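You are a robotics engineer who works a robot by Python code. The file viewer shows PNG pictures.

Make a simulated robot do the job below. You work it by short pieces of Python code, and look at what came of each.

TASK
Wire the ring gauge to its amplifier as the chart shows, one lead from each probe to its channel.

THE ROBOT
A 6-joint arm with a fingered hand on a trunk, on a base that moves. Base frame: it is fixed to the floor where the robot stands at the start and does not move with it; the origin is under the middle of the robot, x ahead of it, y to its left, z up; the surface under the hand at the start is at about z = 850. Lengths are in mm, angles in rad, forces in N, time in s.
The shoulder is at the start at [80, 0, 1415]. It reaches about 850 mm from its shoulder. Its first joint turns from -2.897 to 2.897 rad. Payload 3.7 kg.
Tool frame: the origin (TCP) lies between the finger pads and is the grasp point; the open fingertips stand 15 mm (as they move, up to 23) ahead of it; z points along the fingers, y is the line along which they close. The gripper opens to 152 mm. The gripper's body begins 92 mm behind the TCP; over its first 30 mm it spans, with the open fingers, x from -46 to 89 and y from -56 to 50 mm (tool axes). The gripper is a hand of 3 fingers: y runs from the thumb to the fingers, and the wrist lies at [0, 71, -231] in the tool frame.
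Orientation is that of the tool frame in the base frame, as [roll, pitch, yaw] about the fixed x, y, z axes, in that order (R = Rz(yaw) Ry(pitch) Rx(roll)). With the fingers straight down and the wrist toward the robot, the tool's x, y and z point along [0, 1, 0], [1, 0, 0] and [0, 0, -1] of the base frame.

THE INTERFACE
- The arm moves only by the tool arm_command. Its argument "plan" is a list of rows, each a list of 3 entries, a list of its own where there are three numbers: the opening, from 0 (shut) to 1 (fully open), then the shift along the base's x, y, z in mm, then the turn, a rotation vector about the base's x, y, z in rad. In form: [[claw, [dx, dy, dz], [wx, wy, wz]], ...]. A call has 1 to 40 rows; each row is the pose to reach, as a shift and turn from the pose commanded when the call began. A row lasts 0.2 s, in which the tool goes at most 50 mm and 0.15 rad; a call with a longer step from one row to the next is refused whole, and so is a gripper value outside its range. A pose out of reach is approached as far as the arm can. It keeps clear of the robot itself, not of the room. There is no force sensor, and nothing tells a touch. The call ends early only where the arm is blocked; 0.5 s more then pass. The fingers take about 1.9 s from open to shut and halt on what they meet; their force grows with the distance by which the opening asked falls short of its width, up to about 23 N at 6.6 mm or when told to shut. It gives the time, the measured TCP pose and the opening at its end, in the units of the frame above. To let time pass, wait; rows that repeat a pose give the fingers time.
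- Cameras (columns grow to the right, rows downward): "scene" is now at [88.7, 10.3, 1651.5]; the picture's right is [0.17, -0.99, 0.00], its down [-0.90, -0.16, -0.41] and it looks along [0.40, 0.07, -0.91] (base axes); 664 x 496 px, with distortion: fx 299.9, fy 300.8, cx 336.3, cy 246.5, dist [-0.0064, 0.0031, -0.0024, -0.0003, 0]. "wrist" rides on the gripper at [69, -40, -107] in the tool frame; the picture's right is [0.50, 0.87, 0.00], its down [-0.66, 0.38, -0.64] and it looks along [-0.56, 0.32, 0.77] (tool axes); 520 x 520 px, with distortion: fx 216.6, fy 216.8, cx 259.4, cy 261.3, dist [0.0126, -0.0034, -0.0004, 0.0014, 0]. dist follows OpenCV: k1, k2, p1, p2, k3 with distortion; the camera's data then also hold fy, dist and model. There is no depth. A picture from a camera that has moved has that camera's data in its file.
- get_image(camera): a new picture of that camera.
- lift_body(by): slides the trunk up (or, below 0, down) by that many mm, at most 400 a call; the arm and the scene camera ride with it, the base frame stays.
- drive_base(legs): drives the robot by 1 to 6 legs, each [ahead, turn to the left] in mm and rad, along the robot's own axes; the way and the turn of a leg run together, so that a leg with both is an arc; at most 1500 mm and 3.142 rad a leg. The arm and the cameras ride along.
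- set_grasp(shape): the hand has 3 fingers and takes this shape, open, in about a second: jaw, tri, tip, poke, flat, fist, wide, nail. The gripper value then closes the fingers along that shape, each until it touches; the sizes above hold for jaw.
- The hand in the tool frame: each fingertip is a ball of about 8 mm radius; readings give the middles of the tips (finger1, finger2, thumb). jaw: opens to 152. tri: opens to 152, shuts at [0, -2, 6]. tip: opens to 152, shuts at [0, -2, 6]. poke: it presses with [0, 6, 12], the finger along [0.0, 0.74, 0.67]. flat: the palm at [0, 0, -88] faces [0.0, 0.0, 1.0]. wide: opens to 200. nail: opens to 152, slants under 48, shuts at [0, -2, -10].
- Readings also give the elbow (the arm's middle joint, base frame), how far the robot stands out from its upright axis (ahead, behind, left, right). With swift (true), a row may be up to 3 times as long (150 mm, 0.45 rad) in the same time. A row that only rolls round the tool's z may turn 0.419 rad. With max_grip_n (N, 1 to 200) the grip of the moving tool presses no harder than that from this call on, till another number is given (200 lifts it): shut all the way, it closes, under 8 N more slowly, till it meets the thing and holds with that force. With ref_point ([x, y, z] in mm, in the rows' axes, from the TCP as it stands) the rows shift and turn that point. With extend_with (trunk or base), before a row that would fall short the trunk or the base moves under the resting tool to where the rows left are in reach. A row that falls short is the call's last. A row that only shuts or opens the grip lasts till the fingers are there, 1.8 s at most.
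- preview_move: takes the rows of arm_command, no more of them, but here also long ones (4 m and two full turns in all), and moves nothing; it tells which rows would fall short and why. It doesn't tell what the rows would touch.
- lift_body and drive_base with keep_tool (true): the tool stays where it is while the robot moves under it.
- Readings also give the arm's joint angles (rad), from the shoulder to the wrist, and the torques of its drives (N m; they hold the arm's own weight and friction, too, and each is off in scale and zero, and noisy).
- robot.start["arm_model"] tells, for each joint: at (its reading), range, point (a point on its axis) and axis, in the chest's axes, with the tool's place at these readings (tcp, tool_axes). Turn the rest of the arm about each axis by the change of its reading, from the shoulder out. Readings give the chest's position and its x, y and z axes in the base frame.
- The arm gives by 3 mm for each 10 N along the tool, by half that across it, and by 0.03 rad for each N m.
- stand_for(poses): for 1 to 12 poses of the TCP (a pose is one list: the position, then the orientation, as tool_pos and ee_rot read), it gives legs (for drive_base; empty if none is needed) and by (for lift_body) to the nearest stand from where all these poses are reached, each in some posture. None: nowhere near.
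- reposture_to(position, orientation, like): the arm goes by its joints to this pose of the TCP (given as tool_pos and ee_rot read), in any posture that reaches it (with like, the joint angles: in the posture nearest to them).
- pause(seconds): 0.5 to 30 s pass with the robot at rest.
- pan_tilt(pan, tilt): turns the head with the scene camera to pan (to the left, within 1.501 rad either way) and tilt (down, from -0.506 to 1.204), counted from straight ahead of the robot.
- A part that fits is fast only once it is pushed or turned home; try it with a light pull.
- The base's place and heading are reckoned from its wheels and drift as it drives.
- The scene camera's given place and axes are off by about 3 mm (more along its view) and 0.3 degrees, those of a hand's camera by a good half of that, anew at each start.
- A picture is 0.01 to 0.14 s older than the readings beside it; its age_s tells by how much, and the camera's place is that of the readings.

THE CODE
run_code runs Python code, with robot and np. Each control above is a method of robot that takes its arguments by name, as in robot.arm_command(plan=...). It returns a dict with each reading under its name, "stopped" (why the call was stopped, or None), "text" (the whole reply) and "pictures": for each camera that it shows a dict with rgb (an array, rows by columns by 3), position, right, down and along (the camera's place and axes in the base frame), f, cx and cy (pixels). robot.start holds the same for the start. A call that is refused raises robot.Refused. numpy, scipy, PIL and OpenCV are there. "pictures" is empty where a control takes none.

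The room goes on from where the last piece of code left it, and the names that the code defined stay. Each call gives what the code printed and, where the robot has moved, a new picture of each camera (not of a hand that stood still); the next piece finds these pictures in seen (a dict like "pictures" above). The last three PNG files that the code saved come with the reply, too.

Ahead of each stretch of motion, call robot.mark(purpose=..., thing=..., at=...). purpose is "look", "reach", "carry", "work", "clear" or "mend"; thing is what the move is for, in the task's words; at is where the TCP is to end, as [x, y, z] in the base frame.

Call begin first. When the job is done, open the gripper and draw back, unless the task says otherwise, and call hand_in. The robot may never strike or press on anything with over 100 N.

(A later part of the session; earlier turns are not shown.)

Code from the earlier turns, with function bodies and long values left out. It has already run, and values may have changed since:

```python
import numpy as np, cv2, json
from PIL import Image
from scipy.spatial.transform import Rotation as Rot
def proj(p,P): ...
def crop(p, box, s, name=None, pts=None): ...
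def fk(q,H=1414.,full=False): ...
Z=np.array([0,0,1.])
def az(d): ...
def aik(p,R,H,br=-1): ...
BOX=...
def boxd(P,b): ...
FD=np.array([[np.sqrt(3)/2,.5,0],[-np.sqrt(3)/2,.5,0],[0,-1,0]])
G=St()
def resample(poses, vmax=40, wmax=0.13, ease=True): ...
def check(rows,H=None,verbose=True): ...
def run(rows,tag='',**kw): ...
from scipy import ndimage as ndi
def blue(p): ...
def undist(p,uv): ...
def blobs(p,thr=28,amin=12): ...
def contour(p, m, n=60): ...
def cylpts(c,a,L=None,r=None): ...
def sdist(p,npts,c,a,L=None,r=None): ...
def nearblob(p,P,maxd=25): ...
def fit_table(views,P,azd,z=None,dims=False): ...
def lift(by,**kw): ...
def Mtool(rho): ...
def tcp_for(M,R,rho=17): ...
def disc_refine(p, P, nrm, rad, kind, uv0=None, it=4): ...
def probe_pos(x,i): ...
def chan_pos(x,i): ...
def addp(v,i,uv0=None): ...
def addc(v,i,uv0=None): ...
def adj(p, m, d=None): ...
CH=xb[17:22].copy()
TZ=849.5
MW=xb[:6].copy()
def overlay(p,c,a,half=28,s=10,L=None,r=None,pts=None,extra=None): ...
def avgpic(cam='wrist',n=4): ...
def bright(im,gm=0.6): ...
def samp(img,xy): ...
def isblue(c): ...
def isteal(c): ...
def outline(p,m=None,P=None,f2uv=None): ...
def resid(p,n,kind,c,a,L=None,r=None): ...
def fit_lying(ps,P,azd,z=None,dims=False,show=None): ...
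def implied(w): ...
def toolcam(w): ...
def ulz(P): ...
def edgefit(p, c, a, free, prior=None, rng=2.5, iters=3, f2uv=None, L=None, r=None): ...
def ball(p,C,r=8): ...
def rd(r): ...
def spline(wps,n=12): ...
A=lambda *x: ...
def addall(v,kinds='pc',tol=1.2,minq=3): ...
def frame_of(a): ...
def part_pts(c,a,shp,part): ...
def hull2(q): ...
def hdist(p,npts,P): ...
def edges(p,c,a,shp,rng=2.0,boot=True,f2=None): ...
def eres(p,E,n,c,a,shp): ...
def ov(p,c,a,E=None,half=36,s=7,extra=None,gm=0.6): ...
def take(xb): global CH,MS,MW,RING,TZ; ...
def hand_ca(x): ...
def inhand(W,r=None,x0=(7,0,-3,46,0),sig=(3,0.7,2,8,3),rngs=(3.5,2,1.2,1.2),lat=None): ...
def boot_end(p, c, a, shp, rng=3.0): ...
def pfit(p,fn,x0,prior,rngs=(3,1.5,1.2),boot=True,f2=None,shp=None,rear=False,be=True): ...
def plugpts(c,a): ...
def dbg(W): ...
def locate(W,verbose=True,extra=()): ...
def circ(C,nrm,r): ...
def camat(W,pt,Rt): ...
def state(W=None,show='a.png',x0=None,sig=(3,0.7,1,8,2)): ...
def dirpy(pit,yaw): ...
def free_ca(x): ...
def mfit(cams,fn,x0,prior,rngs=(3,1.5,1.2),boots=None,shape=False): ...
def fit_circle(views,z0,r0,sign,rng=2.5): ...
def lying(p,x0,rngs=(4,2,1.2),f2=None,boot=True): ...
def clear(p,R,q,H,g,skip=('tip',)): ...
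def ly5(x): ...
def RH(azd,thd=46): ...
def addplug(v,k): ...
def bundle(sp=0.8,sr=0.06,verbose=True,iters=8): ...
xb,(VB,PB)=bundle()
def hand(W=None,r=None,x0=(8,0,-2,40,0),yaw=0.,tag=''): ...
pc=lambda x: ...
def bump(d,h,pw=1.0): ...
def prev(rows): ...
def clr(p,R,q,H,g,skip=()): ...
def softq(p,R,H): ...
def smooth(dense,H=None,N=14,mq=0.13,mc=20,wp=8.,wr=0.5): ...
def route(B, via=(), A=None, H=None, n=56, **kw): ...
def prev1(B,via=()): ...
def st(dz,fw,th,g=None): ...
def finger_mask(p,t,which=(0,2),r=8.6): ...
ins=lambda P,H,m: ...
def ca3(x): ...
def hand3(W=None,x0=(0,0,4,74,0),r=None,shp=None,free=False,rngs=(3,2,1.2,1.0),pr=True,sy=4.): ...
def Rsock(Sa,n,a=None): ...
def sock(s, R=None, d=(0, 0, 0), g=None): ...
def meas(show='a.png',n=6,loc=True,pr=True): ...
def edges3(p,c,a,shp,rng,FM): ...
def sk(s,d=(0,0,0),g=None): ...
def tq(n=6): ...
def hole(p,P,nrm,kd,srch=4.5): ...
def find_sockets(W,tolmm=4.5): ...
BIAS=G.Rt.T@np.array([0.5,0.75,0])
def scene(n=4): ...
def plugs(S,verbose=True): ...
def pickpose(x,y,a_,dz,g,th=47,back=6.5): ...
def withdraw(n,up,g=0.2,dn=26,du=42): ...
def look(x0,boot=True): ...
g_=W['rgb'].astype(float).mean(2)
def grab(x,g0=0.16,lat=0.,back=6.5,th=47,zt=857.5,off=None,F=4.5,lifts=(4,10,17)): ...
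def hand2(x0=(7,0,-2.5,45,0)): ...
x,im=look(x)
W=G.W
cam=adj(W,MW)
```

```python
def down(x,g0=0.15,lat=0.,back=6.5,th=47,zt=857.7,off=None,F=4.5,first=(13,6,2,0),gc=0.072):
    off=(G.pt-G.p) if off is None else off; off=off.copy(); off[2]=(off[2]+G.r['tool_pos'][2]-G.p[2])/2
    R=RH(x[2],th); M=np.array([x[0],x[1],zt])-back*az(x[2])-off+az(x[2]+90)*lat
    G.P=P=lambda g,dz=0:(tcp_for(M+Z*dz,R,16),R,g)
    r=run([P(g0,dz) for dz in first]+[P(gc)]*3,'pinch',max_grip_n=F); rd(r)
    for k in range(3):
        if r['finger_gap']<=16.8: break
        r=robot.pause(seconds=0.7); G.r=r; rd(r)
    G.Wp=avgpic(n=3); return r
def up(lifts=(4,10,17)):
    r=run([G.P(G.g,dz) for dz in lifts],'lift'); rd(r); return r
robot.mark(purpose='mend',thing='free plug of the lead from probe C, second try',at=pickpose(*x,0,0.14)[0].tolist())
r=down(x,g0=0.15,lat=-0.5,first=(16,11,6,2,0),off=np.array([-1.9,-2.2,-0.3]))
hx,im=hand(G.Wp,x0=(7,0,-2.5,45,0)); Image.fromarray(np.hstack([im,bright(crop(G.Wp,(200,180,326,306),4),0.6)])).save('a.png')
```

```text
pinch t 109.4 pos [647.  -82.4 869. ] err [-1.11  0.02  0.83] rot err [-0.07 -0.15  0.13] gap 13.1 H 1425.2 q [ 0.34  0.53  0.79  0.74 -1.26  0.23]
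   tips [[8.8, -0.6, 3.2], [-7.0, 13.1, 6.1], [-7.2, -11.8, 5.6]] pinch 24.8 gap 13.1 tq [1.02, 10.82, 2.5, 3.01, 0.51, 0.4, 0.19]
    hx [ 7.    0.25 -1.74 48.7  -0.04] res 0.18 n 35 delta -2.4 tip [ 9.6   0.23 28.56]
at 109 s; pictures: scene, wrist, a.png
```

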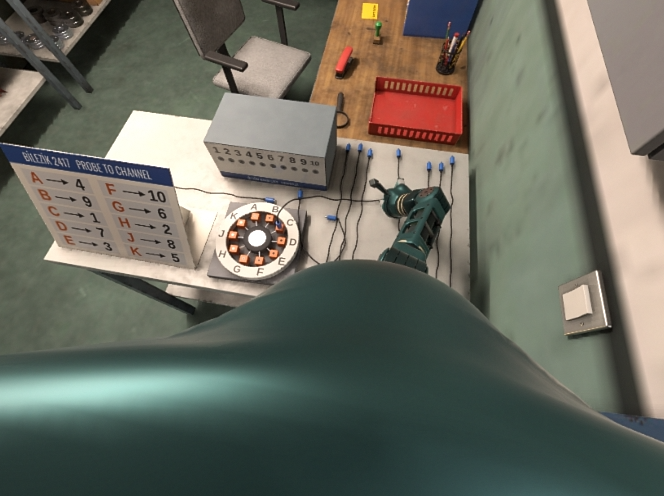

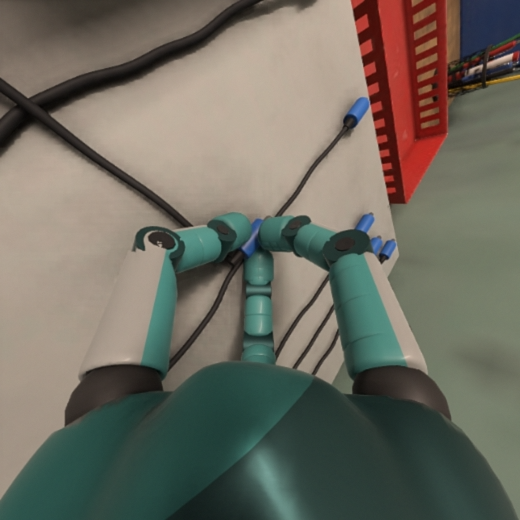

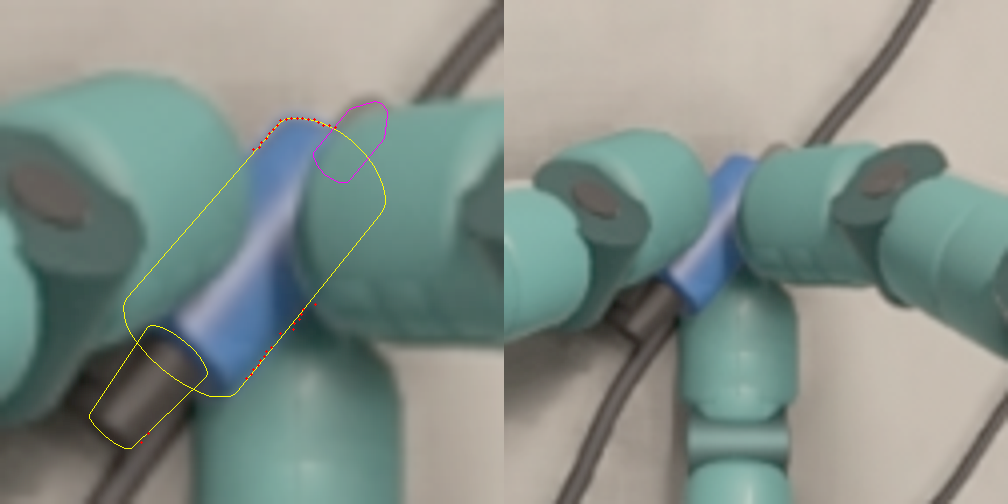

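```python
robot.mark(purpose='carry',thing='free plug of the lead from probe C',at=(G.p+[0,0,17]).tolist())
r=up(); hx,im=hand2(hx); Image.fromarray(np.hstack([im,bright(crop(G.W,(200,180,326,306),4),0.6)])).save('a.png')
```

```text
lift t 110.5 pos [646.4 -84.3 884.2] err [-1.71 -1.88 -0.97] rot err [0.02 0.09 0.14] gap 11.6 H 1425.9 q [ 0.34  0.5   0.91  0.72 -1.32  0.29]
   tips [[10.4, -0.4, 3.7], [-7.8, 11.8, 6.7], [-7.6, -12.9, 6.1]] pinch 24.7 gap 11.6 tq [0.42, 11.12, 2.24, 4.27, 1.07, 0.49, 0.08]
    hx [ 7.49 -0.18 -2.43 50.65  0.08] res 0.25 n 37 delta -2.4 tip [ 8.6  -0.14 29.96]
at 110 s; pictures: scene, wrist, a.png
```

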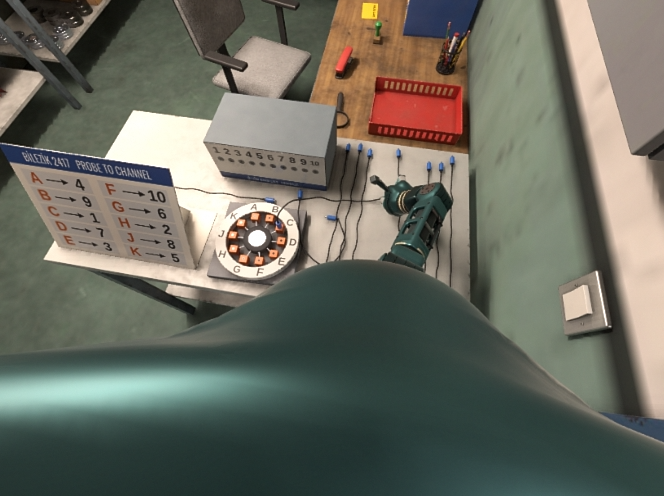

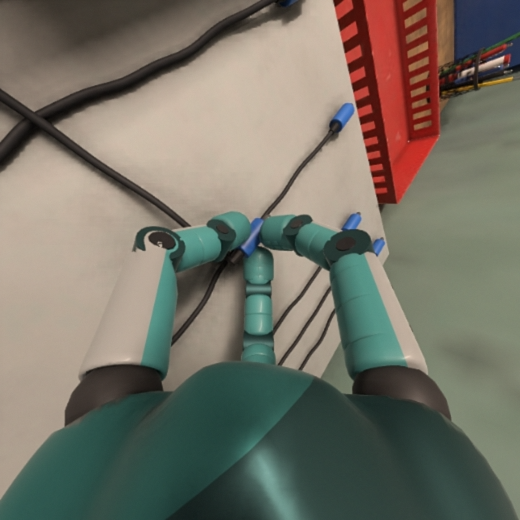

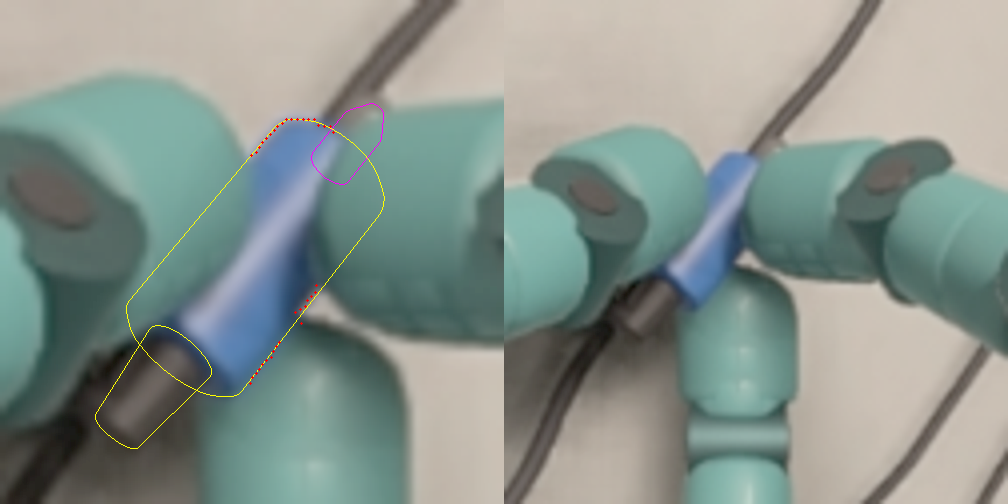

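```python
CA=np.array([627.3,137.3,1008.]); AZA=40
def seatpose(C,a_,dz,fw,th,off=0,g=None): R=RH(a_,th); return (tcp_for(C+az(a_)*fw+Z*dz,R,15.5)-off,R,G.g if g is None else g)
B=seatpose(CA,AZA,19,-1,52,np.array([-2,-1.5,-0.5]))
d=route(B,via=[(615,0,975),(605,90,1036)],mc=12); rows=resample(d,vmax=35,wmax=0.12); check(rows)
c,a=hand_ca(hx); T=np.array([p+R@plugpts(c,a) for p,R,g in rows]); print('pin to amp',boxd(T,BOX['amp']).round(0))
robot.mark(purpose='carry',thing='lead plug for channel 1 (seat it in the fingers on the amplifier corner)',at=B[0].tolist())
r=run(rows,'hover'); rd(r)
hx,im=hand2(hx); W=G.W; pt,Rt=locate(W); cam=camat(W,pt,Rt)
eda=np.vstack([CA+[s,0,0] for s in range(0,120,8)]+[CA+[0,s,0] for s in range(0,120,8)]+[CA-[0,0,s] for s in range(0,120,8)])
Image.fromarray(np.hstack([im,bright(crop(cam,(130,110,382,362),2,pts=proj(cam,eda)),0.7)])).save('a.png')
```

```text
rows 10 margin 0.13 max dq 0.17 q end [ 0.02  0.55  1.37  0.8  -1.88  0.31] {'amp': (26, 'knuck', 9), 'table': (34, 'knuck', 0)}
pin to amp [208. 186. 161. 135. 108.  80.  51.  22.  18.  18.]
hover t 113.0 pos [ 627.8  138.8 1038. ] err [-0.59  0.77  0.51] rot err [ 0.22 -0.04  0.02] gap 12.2 H 1425.9 q [ 0.03  0.55  1.37  0.81 -1.88  0.31]
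   tips [[10.4, -0.4, 3.7], [-7.8, 11.8, 6.7], [-7.6, -12.9, 6.1]] pinch 24.7 gap 12.2 tq [1.17, 11.25, 2.51, 4.05, 1.13, 0.54, 0.06]
    hx [ 6.84 -0.59 -1.57 50.35 -0.17] res 0.30 n 57 delta -1.5 tip [ 8.97 -0.67 28.82]
locate ['c5', 'c6', 'c7', 'c8', 'c9'] d [-0.81 -0.64 -0.12] sd [0.29 0.26 0.32] res 0.23 tool-cmd [-1.08  0.21 -0.66]
at 113 s; pictures: scene, wrist, a.png
```

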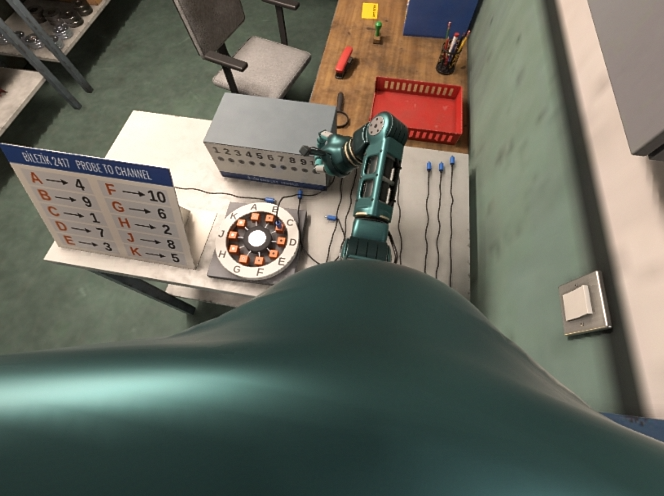

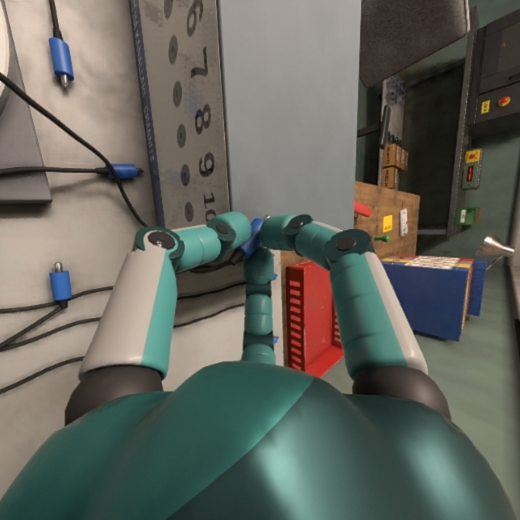

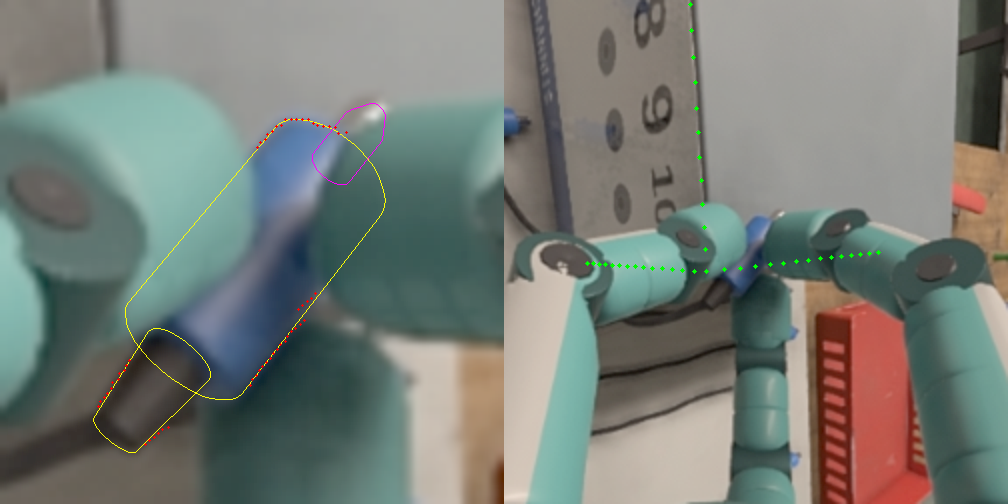

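```python
VB['Wc1']=cam; tiles=[]; C=np.array([628.3,135.5,1008.])
ed2=np.vstack([C+[s,0,0] for s in range(0,60,5)]+[C+[0,s,0] for s in range(0,60,5)]+[C-[0,0,s] for s in range(0,60,5)])
for k,p in VB.items():
    d=(C-p['position'])@p['along']; uv=proj(p,C); h,w=p['rgb'].shape[:2]
    if d>30 and 30<uv[0]<w-30 and 30<uv[1]<h-30 and (k[0]=='W' or k=='S4'):
        box=(int(uv[0])-30,int(uv[1])-30,int(uv[0])+30,int(uv[1])+30)
        im=bright(crop(p,box,5,pts=proj(p,ed2)),0.6).copy(); cv2.putText(im,'%s %d,%d d%d'%(k,box[0],box[1],d),(3,14),0,0.5,(255,255,0),1); tiles.append(im)
while len(tiles)%5: tiles.append(tiles[0]*0)
Image.fromarray(np.vstack([np.hstack(tiles[i:i+5]) for i in range(0,len(tiles),5)])).save('a.png')
```

```text
at 113 s; pictures: a.png
```

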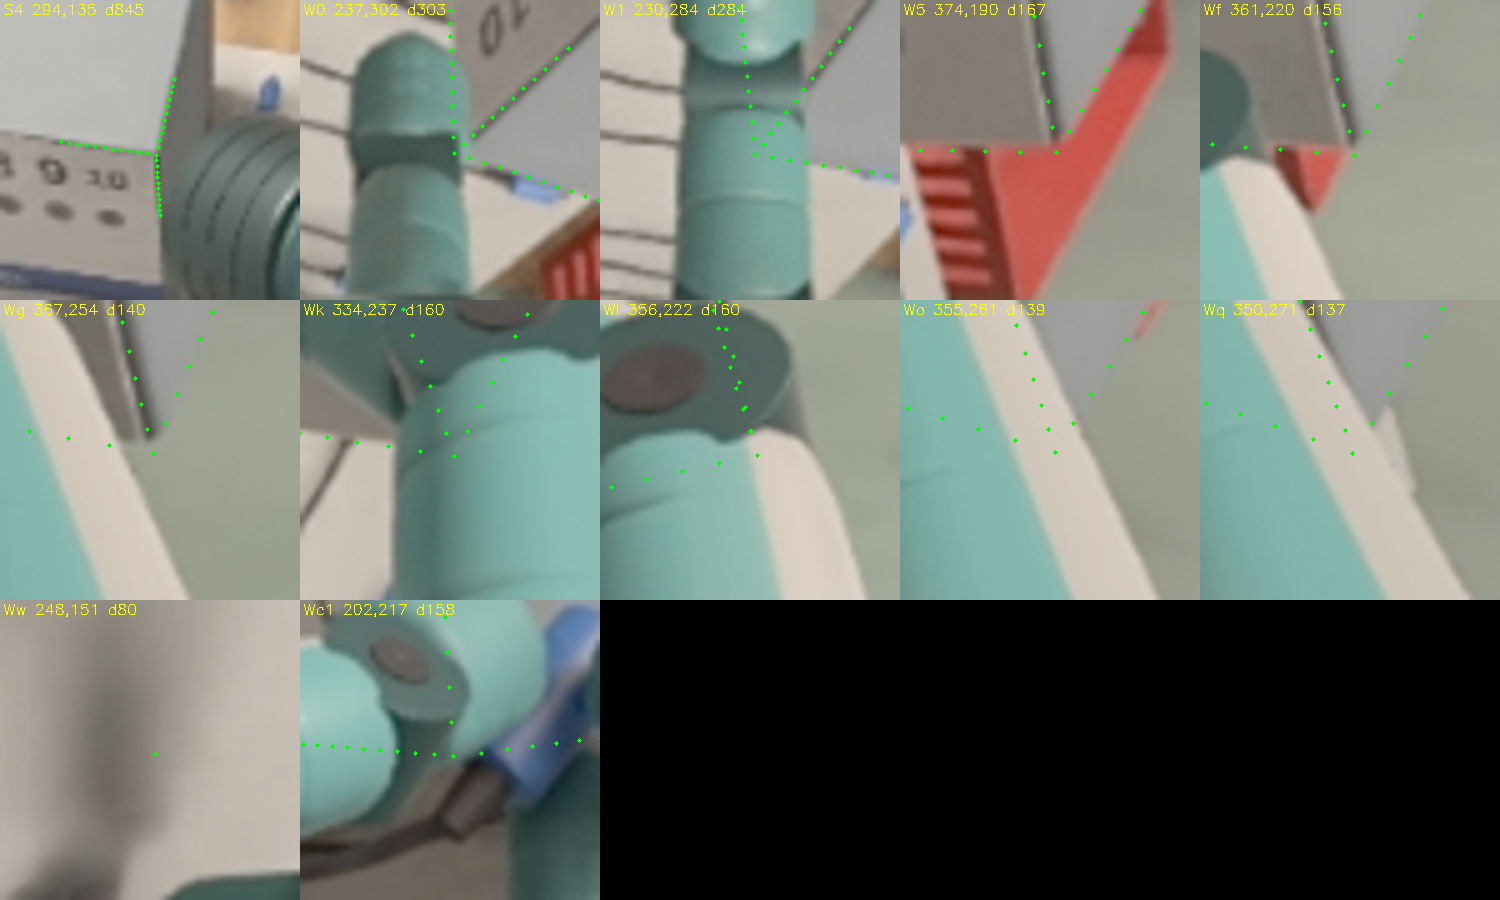

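```python
CA=np.array([628.2,136.4,1008.])
def seat(C,a_,hx,off,th0=52,th1=66,F=15,up=(6,14)):
    fw=float(np.clip(hx[0]-7.3,-1,3)); P=lambda dz,f,th,g=None: seatpose(C,a_,dz,f,th,off,g); f0=min(0,0.5-fw); zc=6.8-hx[2]
    run([P(zc+4,f0,th0),P(zc+0.5,f0,th0+1)],'touch')
    k=np.linspace(0,1,5)[1:]; r=run([P(zc+0.5+(1.5-zc-0.5)*t,f0+fw*t,th0+1+(th1-th0-1)*t) for t in k],'press',max_grip_n=3); rd(r)
    r=run([P(1.5,f0+fw,th1,0.),P(2.3,f0+fw,th1,0.)]+[P(z,f0+fw,th1,0.) for z in up],'squeeze',max_grip_n=F); rd(r); return r
robot.mark(purpose='work',thing='seat the plug for channel 1 deeper in the fingers',at=seatpose(CA,AZA,1.5,0,66)[0].tolist())
r=seat(CA+[-1.8,-0.3,0],AZA,hx,pt-G.p)
x,im=hand3(x0=(0.4,-0.2,5,69,0)); Image.fromarray(im).save('a.png')
```

```text
touch t 113.8 pos [ 626.   133.9 1029.3] err [-1.2  -1.76  1.78] rot err [ 0.05 -0.16  0.03] gap 12.6 H 1426.6 q [ 0.04  0.52  1.36  0.81 -1.85  0.27]
press t 115.0 pos [ 623.   132.9 1026.5] err [-2.13 -1.02  6.69] rot err [ 0.08 -0.64  0.02] gap 12.6 H 1426.5 q [ 0.09  0.42  1.36  0.93 -1.69  0.05]
   tips [[10.4, -0.4, 3.7], [-7.3, 12.0, 6.7], [-7.6, -12.9, 6.1]] pinch 25.0 gap 12.6 tq [1.57, 7.01, 2.16, -0.03, -1.18, -0.01, 0.7]
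squeeze t 116.5 pos [ 623.   131.9 1031.7] err [-2.13 -2.02 -0.61] rot err [-0.06  0.2  -0.15] gap 11.9 H 1424.9 q [ 0.09  0.42  1.4   0.93 -1.71  0.09]
   tips [[3.5, -0.3, 1.3], [-7.3, 12.0, 6.7], [-7.1, -11.3, 5.7]] pinch 23.3 gap 11.9 tq [0.04, 11.35, 1.86, 4.02, 1.32, 0.56, 0.06]
  x3 [-1.97  2.72  7.65 85.6  -8.39] res 0.41 n 36/0 tipdist [ 6.86 10.68 14.84] pin tip [ 0.25 -1.53 34.76]
at 116 s; pictures: scene, wrist, a.png
```

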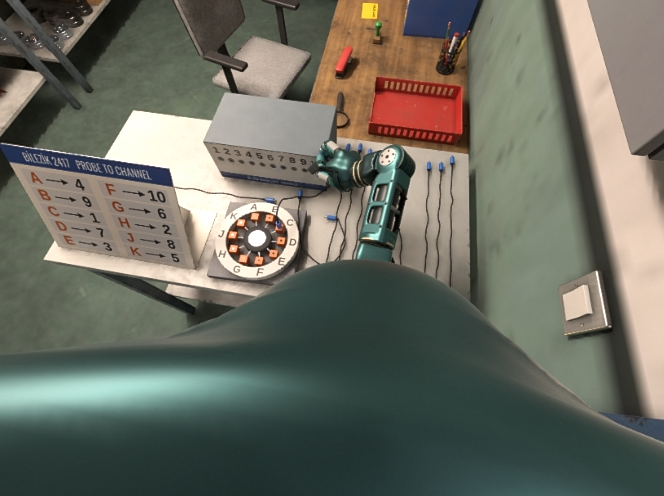

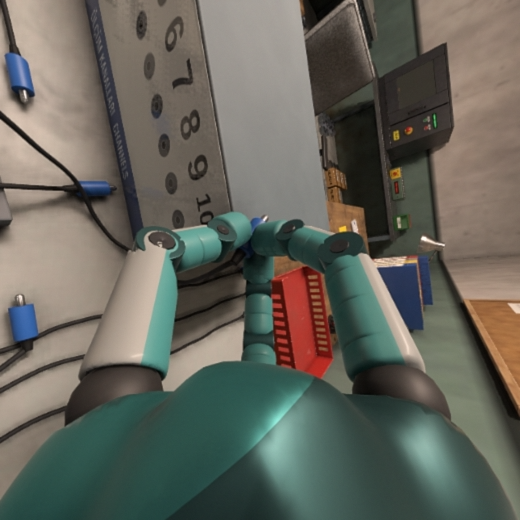

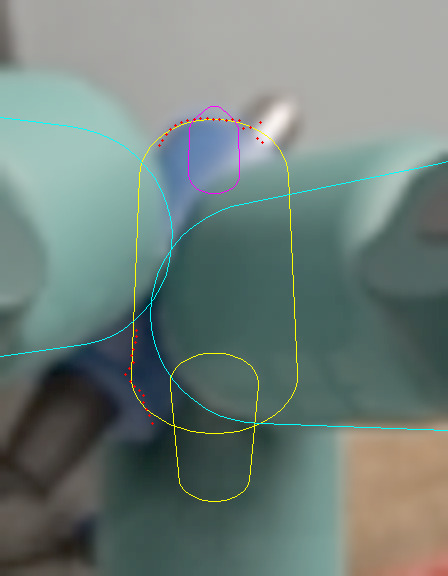

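```python
hx,im=hand2((7,0,-2.3,52,0)); off=np.array([-1.9,-1.6,-0.5]); C=CA+[-2.3,-0.8,0]
P=lambda dz,f,th=66,g=None: seatpose(C,AZA,dz,f,th,off,g)
robot.mark(purpose='mend',thing='seat the plug for channel 1 deeper in the fingers, second try',at=P(1,0)[0].tolist())
r=run([P(10,-1.5),P(7,-1.5)],'touch'); rd(r)
r=run([P(6.5,-1.5,g=0.085),P(4.5,-0.7,g=0.085),P(2.5,0.2,g=0.085),P(0.8,1,g=0.085)],'press',max_grip_n=1); rd(r)
x,im2=hand3(x0=(0.4,-0.2,5,67,0)); Image.fromarray(np.hstack([np.pad(im,((0,72),(0,0),(0,0))),im2])).save('a.png')
```

```text
hx [ 8.06 -0.12 -2.05 56.74 -0.32] res 0.29 n 43 delta -2.6 tip [ 6.59 -0.29 31.85]
touch t 117.4 pos [ 622.5  133.4 1027.3] err [-2.16 -1.16  2.16] rot err [ 0.14 -0.14 -0.15] gap 11.7 H 1426.4 q [ 0.09  0.42  1.38  0.93 -1.7   0.07]
   tips [[5.9, 0.2, 1.7], [-7.3, 12.0, 6.7], [-7.1, -11.3, 5.7]] pinch 23.3 gap 11.7 tq [0.95, 9.25, 1.54, 2.7, 0.36, 0.17, 0.3]
press t 118.7 pos [ 624.1  134.  1022.5] err [-2.47 -2.17  3.56] rot err [ 0.22 -0.38 -0.07] gap 13.9 H 1425.5 q [ 0.09  0.42  1.35  0.93 -1.68  0.05]
   tips [[9.1, 0.6, 2.7], [-6.9, 12.9, 7.1], [-7.9, -12.7, 6.7]] pinch 25.5 gap 13.9 tq [1.0, 8.36, 2.23, 1.88, -0.15, 0.16, 0.52]
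  x3 [-3.86 -0.22  7.82 67.75 -0.74] res 0.44 n 41/21 tipdist [13.3  13.47 13.07] pin tip [ 7.25 -0.6  33.14]
at 119 s; pictures: scene, wrist, a.png
```

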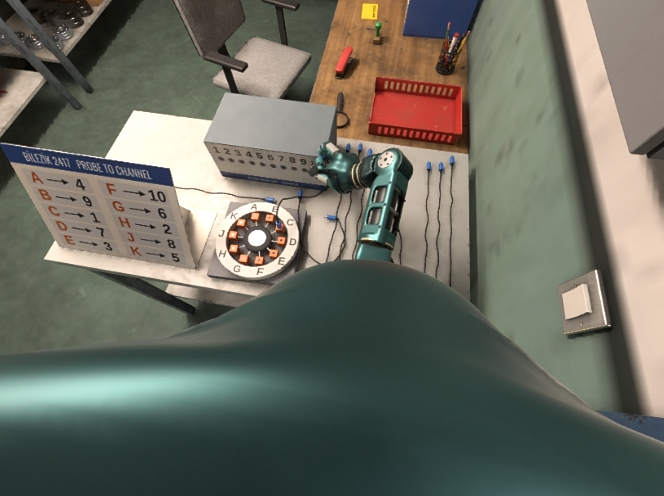

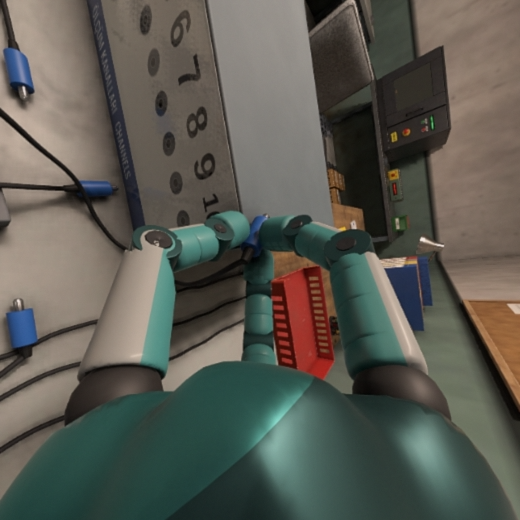

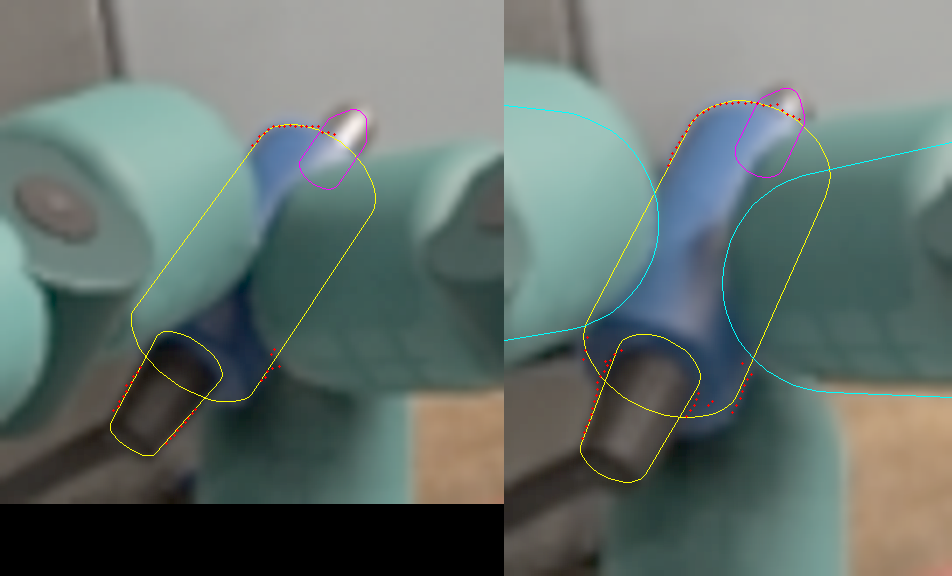

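```python
W=G.W; ims=[]
for x0 in ((-3,0,6,66,-3),(-2,0,5,66,-5)):
    x,im=hand3(W,x0=x0,rngs=(3,2.5,2,1.2,1)); ims.append(im)
pt,Rt=locate(W); c,a=G.c,G.a; print(pt+Rt@c,Rt@a); print((pt+np.array(G.r['fingertips'])@Rt.T))
Image.fromarray(np.hstack(ims+[bright(crop(W,(231,203,287,275),8),0.45)])).save('a.png')
```

```text
x3 [-3.59 -0.32  6.38 64.25 -3.36] res 0.42 n 49/30 tipdist [12.94 13.59 13.06] pin tip [ 8.5  -1.95 31.07] 
  x3 [-3.6  -0.32  6.38 64.22 -3.37] res 0.42 n 49/30 tipdist [12.94 13.58 13.07] pin tip [ 8.51 -1.96 31.06] 
locate ['c5', 'c6', 'c7', 'c8'] d [-0.66 -0.21 -0.48] sd [0.32 0.26 0.36] res 0.15 tool-cmd [-4.02 -2.24  3.6 ]
[ 630.13  141.13 1017.1 ] [0.73 0.68 0.04]
[[ 627.63  137.39 1029.84]
 [ 633.7   126.43 1013.44]
 [ 616.76  145.54 1012.6 ]]
at 119 s; pictures: a.png
```

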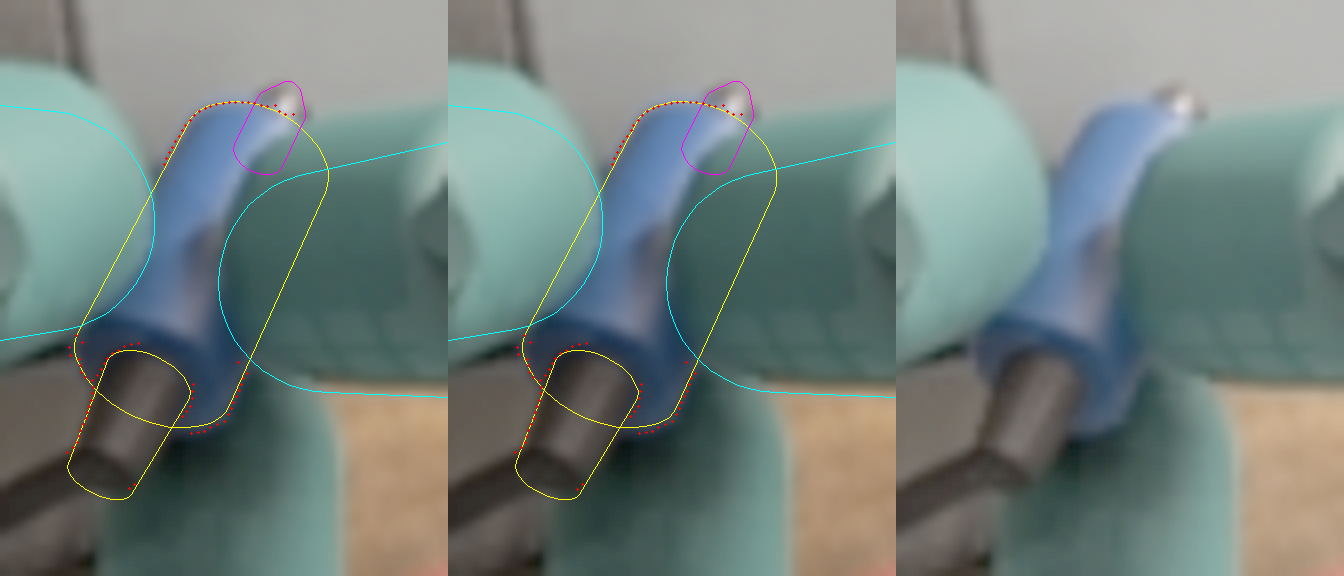

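```python
robot.mark(purpose='carry',thing='lead plug to channel 1',at=P(14,-3)[0].tolist())
r=run([P(-0.3,1.3),P(-1,1.6)],'press'); rd(r)
r=run([P(0,1.6,g=0.),P(2,1.6,g=0.),P(7,1,g=0.),P(14,-3,g=0.)],'squeeze',max_grip_n=16); rd(r)
x,im=hand3(x0=(-2,0,5.5,66,-3),rngs=(3,2.5,2,1.2,1)); Image.fromarray(np.hstack([im,bright(crop(G.W,(231,203,287,275),8),0.45)])).save('a.png')
```

```text
press t 119.6 pos [ 624.   134.1 1022.8] err [-3.03 -2.46  5.66] rot err [ 0.24 -0.55 -0.01] gap 13.2 H 1425.5 q [ 0.09  0.42  1.35  0.93 -1.68  0.05]
   tips [[8.5, -1.3, 3.0], [-7.6, 12.7, 5.1], [-7.9, -12.7, 6.7]] pinch 25.4 gap 13.2 tq [0.48, 8.11, 1.86, 1.96, -0.68, -0.11, 0.54]
squeeze t 121.1 pos [ 621.3  130.7 1033.2] err [-2.21 -2.9   1.06] rot err [-0.1   0.05 -0.16] gap 12.3 H 1426.7 q [ 0.09  0.42  1.4   0.93 -1.72  0.09]
   tips [[8.0, -0.3, 3.4], [-6.7, 12.0, 5.9], [-7.4, -12.8, 7.7]] pinch 24.9 gap 12.3 tq [1.03, 11.03, 1.89, 4.08, 1.31, 0.58, 0.08]
  x3 [-3.92 -0.79  6.15 67.96 -2.46] res 0.43 n 46/30 tipdist [12.04 12.94 12.62] pin tip [ 6.44 -1.97 31.6 ]
at 121 s; pictures: scene, wrist, a.png
```

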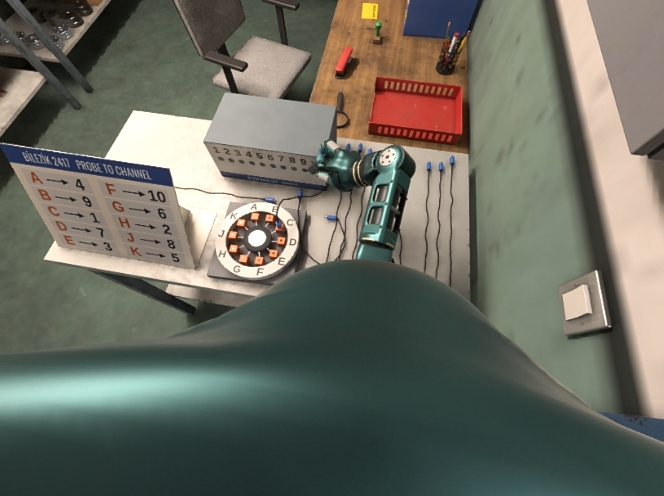

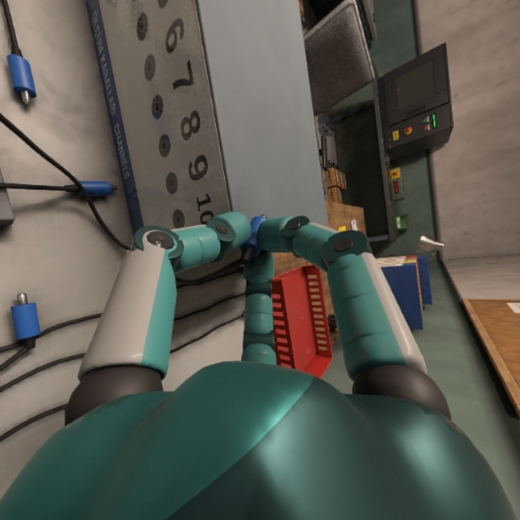

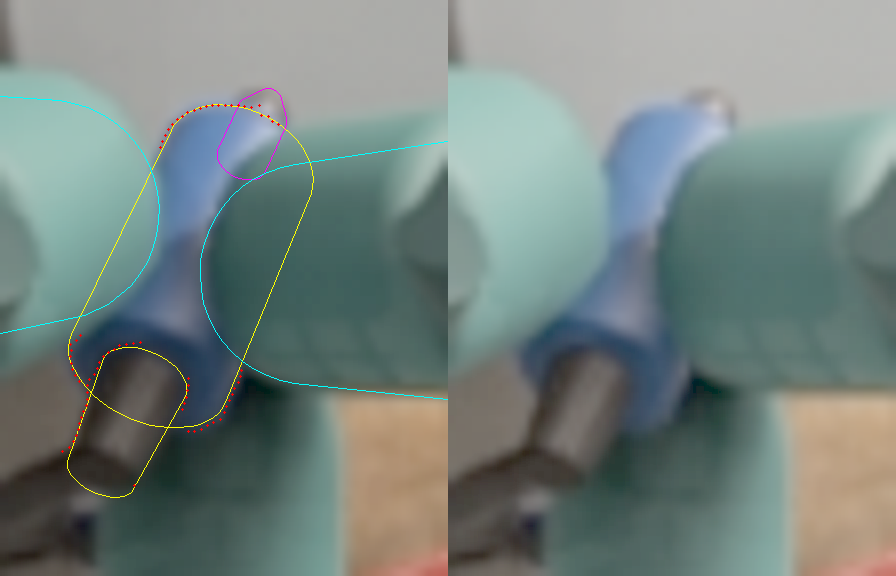

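```python
def spheres(p,R,q,H,g):
    rho=max(8+78*g,13.); S=[]
    for d in FD:
        t=d*rho+[0,0,6]; k=d*np.interp(rho,[8,25.5,84],[25,40.7,78.4])+[0,0,-8]; f=d*np.interp(rho,[8,25.5,84],[43,53,67.5])+[0,0,-39]
        S+=[(t,8.5,'tip'),((t+k)/2,10,'knuck'),(k,10.5,'knuck'),((k+f)/2,10.5,'fing'),(f,12,'fing'),(d*45+[0,0,-70],13,'fing')]
    S+=[([0,0,-115],52,'palm'),([69,-40,-115],22,'cam'),([0,10,-160],42,'flange'),([0,45,-200],42,'wrist'),([0,71,-231],48,'wrist')]
    out=[(p+R@np.array(c,float),r,n) for c,r,n in S]
    if q is not None:
        _,_,pts,axs=fk(q,H,True)
        for t in (0,.33,.66): out.append((pts[3]+(pts[4]-pts[3])*t,50,'fore'))
        out.append((pts[2],65,'elbow'))
    return out
def plugd(C,P,ax):
    t=(C-P)@ax; rr=np.linalg.norm(C-P-np.outer(t,ax),axis=1)
    return np.minimum(np.hypot(np.maximum(rr-6.8,0),np.maximum(t-26,0)),np.hypot(np.maximum(rr-3.2,0),np.maximum(t-36,0)))
SA=az(CH[4])
def Ramp(roll,a=None): return Rsock(SA,Rot.from_rotvec(SA*np.radians(roll)).apply(Z),a)
for xx in ([-3.9,-0.5,6.2,68,-2.5],[0.4,-0.2,4.5,72,0]):
  c,a=ca3(xx); print(xx)
  for roll in (-45,-30,-15,0,15,30,45,60,75,90):
    R=Ramp(roll,a); p=chan_pos(CH,5)+SA*8.7-R@plugpts(c,a); s='roll %3d'%roll
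    for g in (0,0.16):
        Sp=spheres(p,R,None,0,g); C=np.array([z[0] for z in Sp]); r_=np.array([z[1] for z in Sp])
        s+=' | g%.2f left %.1f right %.1f panel %.1f'%(g,(plugd(C,chan_pos(CH,4),-SA)-r_).min(),(plugd(C,chan_pos(CH,6),-SA)-r_).min(),(626.6-C[:,0]-r_).min())
    print(s,'palm bottom %.0f'%(C[18,2]-50),'m',[round(aik(chan_pos(CH,i)+SA*12-R@plugpts(c,a),R,H)[1],2) for i,H in ((0,1340),(1,1340),(2,1340),(4,1380),(8,1400))])
```

```text
[-3.9, -0.5, 6.2, 68, -2.5]
roll -45 | g0.00 left 6.2 right 3.2 panel 4.2 | g0.16 left 7.8 right 0.5 panel 1.4 palm bottom 926 m [np.float64(-0.52), np.float64(-0.27), np.float64(-0.04), np.float64(0.25), np.float64(0.86)]
roll -30 | g0.00 left 5.3 right -1.8 panel 4.1 | g0.16 left 6.9 right -4.6 panel 1.4 palm bottom 934 m [np.float64(-0.22), np.float64(0.07), np.float64(0.3), np.float64(0.52), np.float64(0.95)]
roll -15 | g0.00 left 0.8 right -6.7 panel 4.1 | g0.16 left 0.4 right -7.8 panel 1.3 palm bottom 941 m [np.float64(0.09), np.float64(0.32), np.float64(0.54), np.float64(0.73), np.float64(1.06)]
roll   0 | g0.00 left -5.5 right -5.6 panel 4.1 | g0.16 left -5.6 right -5.5 panel 1.3 palm bottom 944 m [np.float64(0.3), np.float64(0.51), np.float64(0.72), np.float64(0.87), np.float64(1.03)]
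roll  15 | g0.00 left -7.7 right 0.2 panel 4.1 | g0.16 left -10.5 right 0.2 panel 1.3 palm bottom 943 m [np.float64(0.42), np.float64(0.62), np.float64(0.81), np.float64(0.91), np.float64(1.05)]
roll  30 | g0.00 left -2.8 right 4.8 panel 4.1 | g0.16 left -6.6 right 6.5 panel 1.3 palm bottom 940 m [np.float64(0.45), np.float64(0.64), np.float64(0.81), np.float64(0.86), np.float64(1.11)]
roll  45 | g0.00 left 2.4 right 5.9 panel 4.1 | g0.16 left -1.1 right 6.8 panel 1.3 palm bottom 933 m [np.float64(0.38), np.float64(0.56), np.float64(0.72), np.float64(0.73), np.float64(0.9)]
roll  60 | g0.00 left 7.1 right -0.9 panel 4.1 | g0.16 left 5.4 right -0.3 panel 1.3 palm bottom 924 m [np.float64(0.01), np.float64(0.2), np.float64(0.4), np.float64(0.48), np.float64(0.65)]
roll  75 | g0.00 left 12.0 right -7.3 panel 4.1 | g0.16 left 11.0 right -8.5 panel 1.3 palm bottom 912 m [np.float64(-0.06), np.float64(-0.1), np.float64(0.0), np.float64(0.13), np.float64(0.36)]
roll  90 | g0.00 left 16.0 right -10.5 panel 4.1 | g0.16 left 15.7 right -10.0 panel 1.3 palm bottom 900 m [np.float64(-0.34), np.float64(-0.18), np.float64(-0.04), np.float64(-0.1), np.float64(0.07)]
[0.4, -0.2, 4.5, 72, 0]
roll -45 | g0.00 left 6.0 right -1.8 panel 4.9 | g0.16 left 6.8 right -5.0 panel 2.6 palm bottom 921 m [np.float64(-0.35), np.float64(-0.11), np.float64(0.17), np.float64(0.39), np.float64(0.92)]
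roll -30 | g0.00 left 9.3 right -7.5 panel 4.8 | g0.16 left 11.2 right -8.9 panel 2.5 palm bottom 927 m [np.float64(-0.1), np.float64(0.18), np.float64(0.4), np.float64(0.6), np.float64(1.04)]
roll -15 | g0.00 left 4.2 right -8.2 panel 4.8 | g0.16 left 4.4 right -8.6 panel 2.5 palm bottom 930 m [np.float64(0.16), np.float64(0.38), np.float64(0.59), np.float64(0.76), np.float64(1.07)]
roll   0 | g0.00 left -1.6 right -1.9 panel 4.8 | g0.16 left -2.4 right -2.6 panel 2.5 palm bottom 932 m [np.float64(0.31), np.float64(0.52), np.float64(0.72), np.float64(0.84), np.float64(1.07)]
roll  15 | g0.00 left -7.9 right 3.9 panel 4.8 | g0.16 left -8.7 right 4.3 panel 2.5 palm bottom 930 m [np.float64(0.37), np.float64(0.57), np.float64(0.76), np.float64(0.83), np.float64(1.11)]
roll  30 | g0.00 left -7.3 right 9.2 panel 4.8 | g0.16 left -9.3 right 11.2 panel 2.5 palm bottom 927 m [np.float64(0.35), np.float64(0.54), np.float64(0.71), np.float64(0.74), np.float64(0.97)]
roll  45 | g0.00 left -1.7 right 5.6 panel 4.8 | g0.16 left -5.1 right 6.4 panel 2.5 palm bottom 921 m [np.float64(0.04), np.float64(0.41), np.float64(0.58), np.float64(0.58), np.float64(0.76)]
roll  60 | g0.00 left 2.8 right -0.9 panel 4.8 | g0.16 left 1.5 right -1.0 panel 2.5 palm bottom 913 m [np.float64(-0.17), np.float64(-0.05), np.float64(0.1), np.float64(0.24), np.float64(0.51)]
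roll  75 | g0.00 left 7.9 right -9.2 panel 4.8 | g0.16 left 7.4 right -8.4 panel 2.5 palm bottom 904 m [np.float64(-0.22), np.float64(-0.05), np.float64(-0.14), np.float64(-0.02), np.float64(0.24)]
roll  90 | g0.00 left 12.4 right -10.5 panel 4.8 | g0.16 left 12.7 right -10.5 panel 2.5 palm bottom 894 m [np.float64(-0.49), np.float64(-0.32), np.float64(-0.17), np.float64(-0.22), np.float64(-0.07)]
at 121 s; pictures: none, as the robot has not moved
```

```python
def tipt(): return plugpts(G.c,G.a)+BIAS
def sock(s,R=None,d=(0,0,0),g=None):
    R=G.Rs if R is None else R; return (G.S-G.Sa*s-R@tipt()+np.array(d,float),R,G.g if g is None else g)
G.S=chan_pos(CH,0); G.Sa=SA; G.Rs=Ramp(15); DZ=86
B=sock(9,d=np.array([2,1.5,DZ+0.5])); d=route(B,via=[(600,180,1045),(590,330,1045)],mc=15); rows=resample(d,vmax=40,wmax=0.12); check(rows)
check([(B[0]-Z*z,B[1],0) for z in (DZ,)],H=G.H-DZ)
print([round(clear(B[0]-Z*z,B[1],None,0,0,skip=())['amp'][0]) for z in range(0,90,15)])
robot.mark(purpose='carry',thing='lead plug to channel 1',at=sock(-8.7)[0].tolist())
r=run(rows,'over ch1'); r=lift(-DZ)
def meas(show='a.png',n=6,pr=True,x0=None):
    W=avgpic(n=n); x,im=hand3(W,x0=G.x3 if x0 is None else x0,pr=pr); pt,Rt=locate(W,verbose=pr); G.pt,G.Rt=pt,Rt; cam=camat(W,pt,Rt); G.cam=cam
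    e=pt+Rt@tipt()-G.S; ax=Rt@G.a; G.e=e
    print('  tip-socket',e,'axis off %.1f deg'%np.degrees(np.arccos(ax@G.Sa)),ax)
    uv=proj(cam,G.S); box=(int(uv[0])-30,int(uv[1])-30,int(uv[0])+30,int(uv[1])+42)
    im2=bright(crop(cam,box,8),0.6).copy(); T=lambda q:np.round((np.atleast_2d(q)-box[:2]+.5)*8-.5).astype(np.int32)
    for rr in ((3,) if G.Sa[2]<-.5 else (3,9)):
        for q in T(proj(cam,circ(G.S,G.Sa,rr)[::3])): cv2.circle(im2,tuple(int(z) for z in q),1,(0,255,0),-1)
    G.im=np.hstack([im,im2])
    if show: Image.fromarray(G.im).save(show)
    return e
e=meas()
```

```text
rows 12 margin 0.30 max dq 0.20 q end [-0.88  0.59  1.04 -0.11 -0.51  1.76] {'amp': (13, 'knuck', 0), 'chart': (2, 'flange', 11)}
rows 1 margin 0.52 max dq 0.00 q end [-0.88  0.59  1.04 -0.11 -0.51  1.76] {'amp': (22, 'knuck', 0), 'chart': (2, 'flange', 0), 'plate': (54, 'fing', 0), 'ring': (56, 'fing', 0)}
[33, 29, 22, 21, 21, 21]
over ch1 t 123.9 pos [ 587.3  453.3 1037.1] err [-0.22  0.48 -0.52] rot err [0.02 0.14 0.  ] gap 12.1 H 1425.4 q [-0.89  0.58  1.04 -0.12 -0.52  1.77]
lift None [-1.92 -0.42 -0.52] 1339.7 [-0.89  0.58  1.05 -0.11 -0.52  1.76]
  x3 [-4.77 -0.48  7.02 68.69 -2.94] res 0.29 n 38/15 tipdist [12.4  12.51 12.67] pin tip [ 5.58 -1.94 32.53] 
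locate [] d [0. 0. 0.] sd [1. 1. 1.] res 0.00 tool-cmd [-1.98  0.89 -0.99]
  tip-socket [-8.46  2.58 -1.72] axis off 1.0 deg [ 1.    0.01 -0.01]
at 126 s; pictures: scene, wrist, a.png
```

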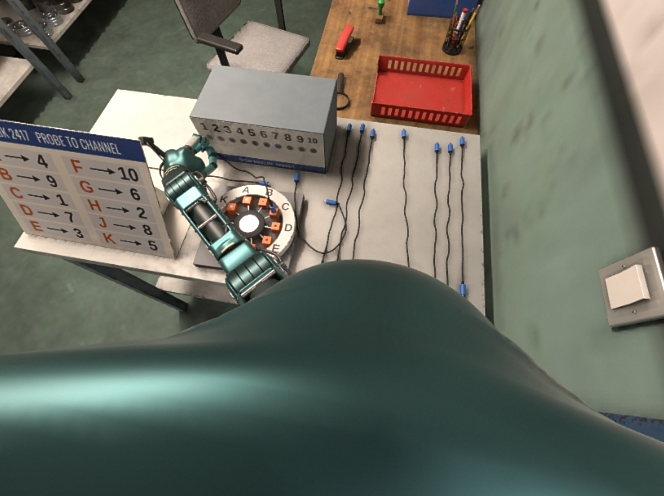

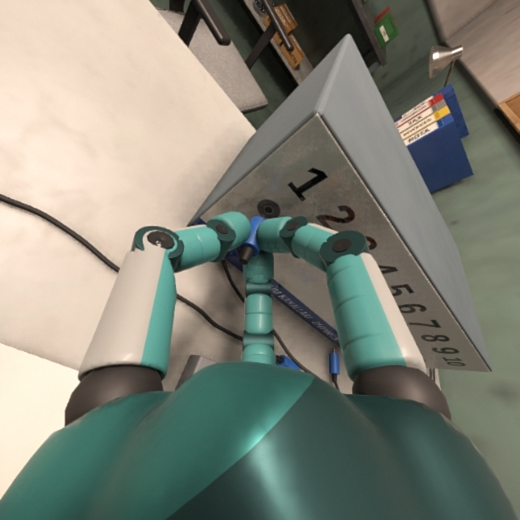

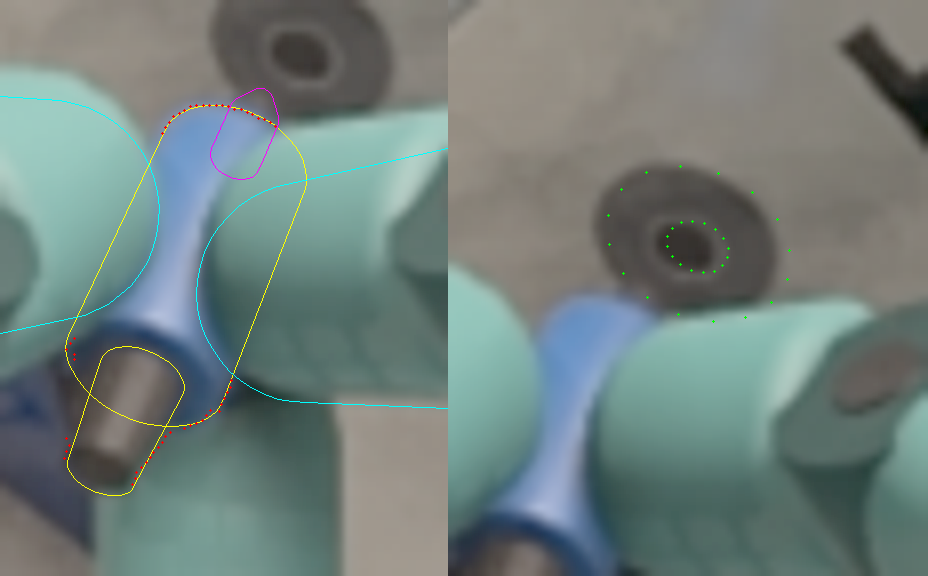

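```python
EY=az(CH[4]+90)
def rect(p,P,e1,e2,n1,n2,st=0.5):
    X,Y=np.meshgrid(np.arange(-n1,n1+1)*st,np.arange(-n2,n2+1)*st); Q=P+np.outer(X.ravel(),e1)+np.outer(Y.ravel(),e2)
    if ((Q-p['position'])@p['along']).min()<30: return None
    uv=proj(p,Q); h,w=p['rgb'].shape[:2]
    if uv.min()<1 or uv[:,0].max()>w-2 or uv[:,1].max()>h-2: return None
    return np.dstack([ndi.map_coordinates(p['rgb'][...,k].astype(np.float32),[uv[:,1],uv[:,0]],order=3,prefilter=False).reshape(X.shape) for k in range(3)])
def res_of(p,P,e1,e2):
    J=np.array([proj(p,P+e1)-proj(p,P),proj(p,P+e2)-proj(p,P)]); return np.linalg.svd(J)[1][-1]
rowsI=[]; cand={}
for k,p in VB.items():
    if k[0]!='W': continue
    ts=[]
    for i in range(10):
        P=chan_pos(CH,i)+Z*33; t=rect(p,P,-EY,-Z,30,40)
        ok=t is not None and (isteal(t)>0.12).mean()<0.002 and res_of(p,P,EY,Z)>0.3
        if ok: cand.setdefault(i,[]).append((res_of(p,P,EY,Z),k))
        ts.append(np.clip(t*1.6,0,255).astype(np.uint8) if ok else np.zeros((81,61,3),np.uint8))
    im=np.hstack(ts).copy(); 
    if im.max()>0: cv2.putText(im,k,(2,12),0,0.4,(255,255,0),1); rowsI.append(im)
while len(rowsI)%2: rowsI.append(rowsI[0]*0)
Image.fromarray(np.vstack([np.hstack(rowsI[i:i+2]) for i in range(0,len(rowsI),2)])).save('a.png')
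for i in range(10): print(i,[(round(float(a),2),k) for a,k in sorted(cand.get(i,[]),reverse=True)[:4]])
```

```text
0 []
1 [(0.76, 'W0')]
2 [(0.75, 'W1')]
3 [(0.67, 'W1')]
4 [(0.59, 'W1'), (0.59, 'W0')]
5 [(0.53, 'W0')]
6 [(1.97, 'Wg'), (1.63, 'Wo'), (1.54, 'Wq'), (1.45, 'Wk')]
7 [(1.48, 'W5'), (0.64, 'Wc1'), (0.42, 'W0')]
8 [(1.31, 'W5'), (0.64, 'Wc1'), (0.37, 'W0')]
9 [(1.02, 'W5'), (0.32, 'W0')]
at 126 s; pictures: a.png
```

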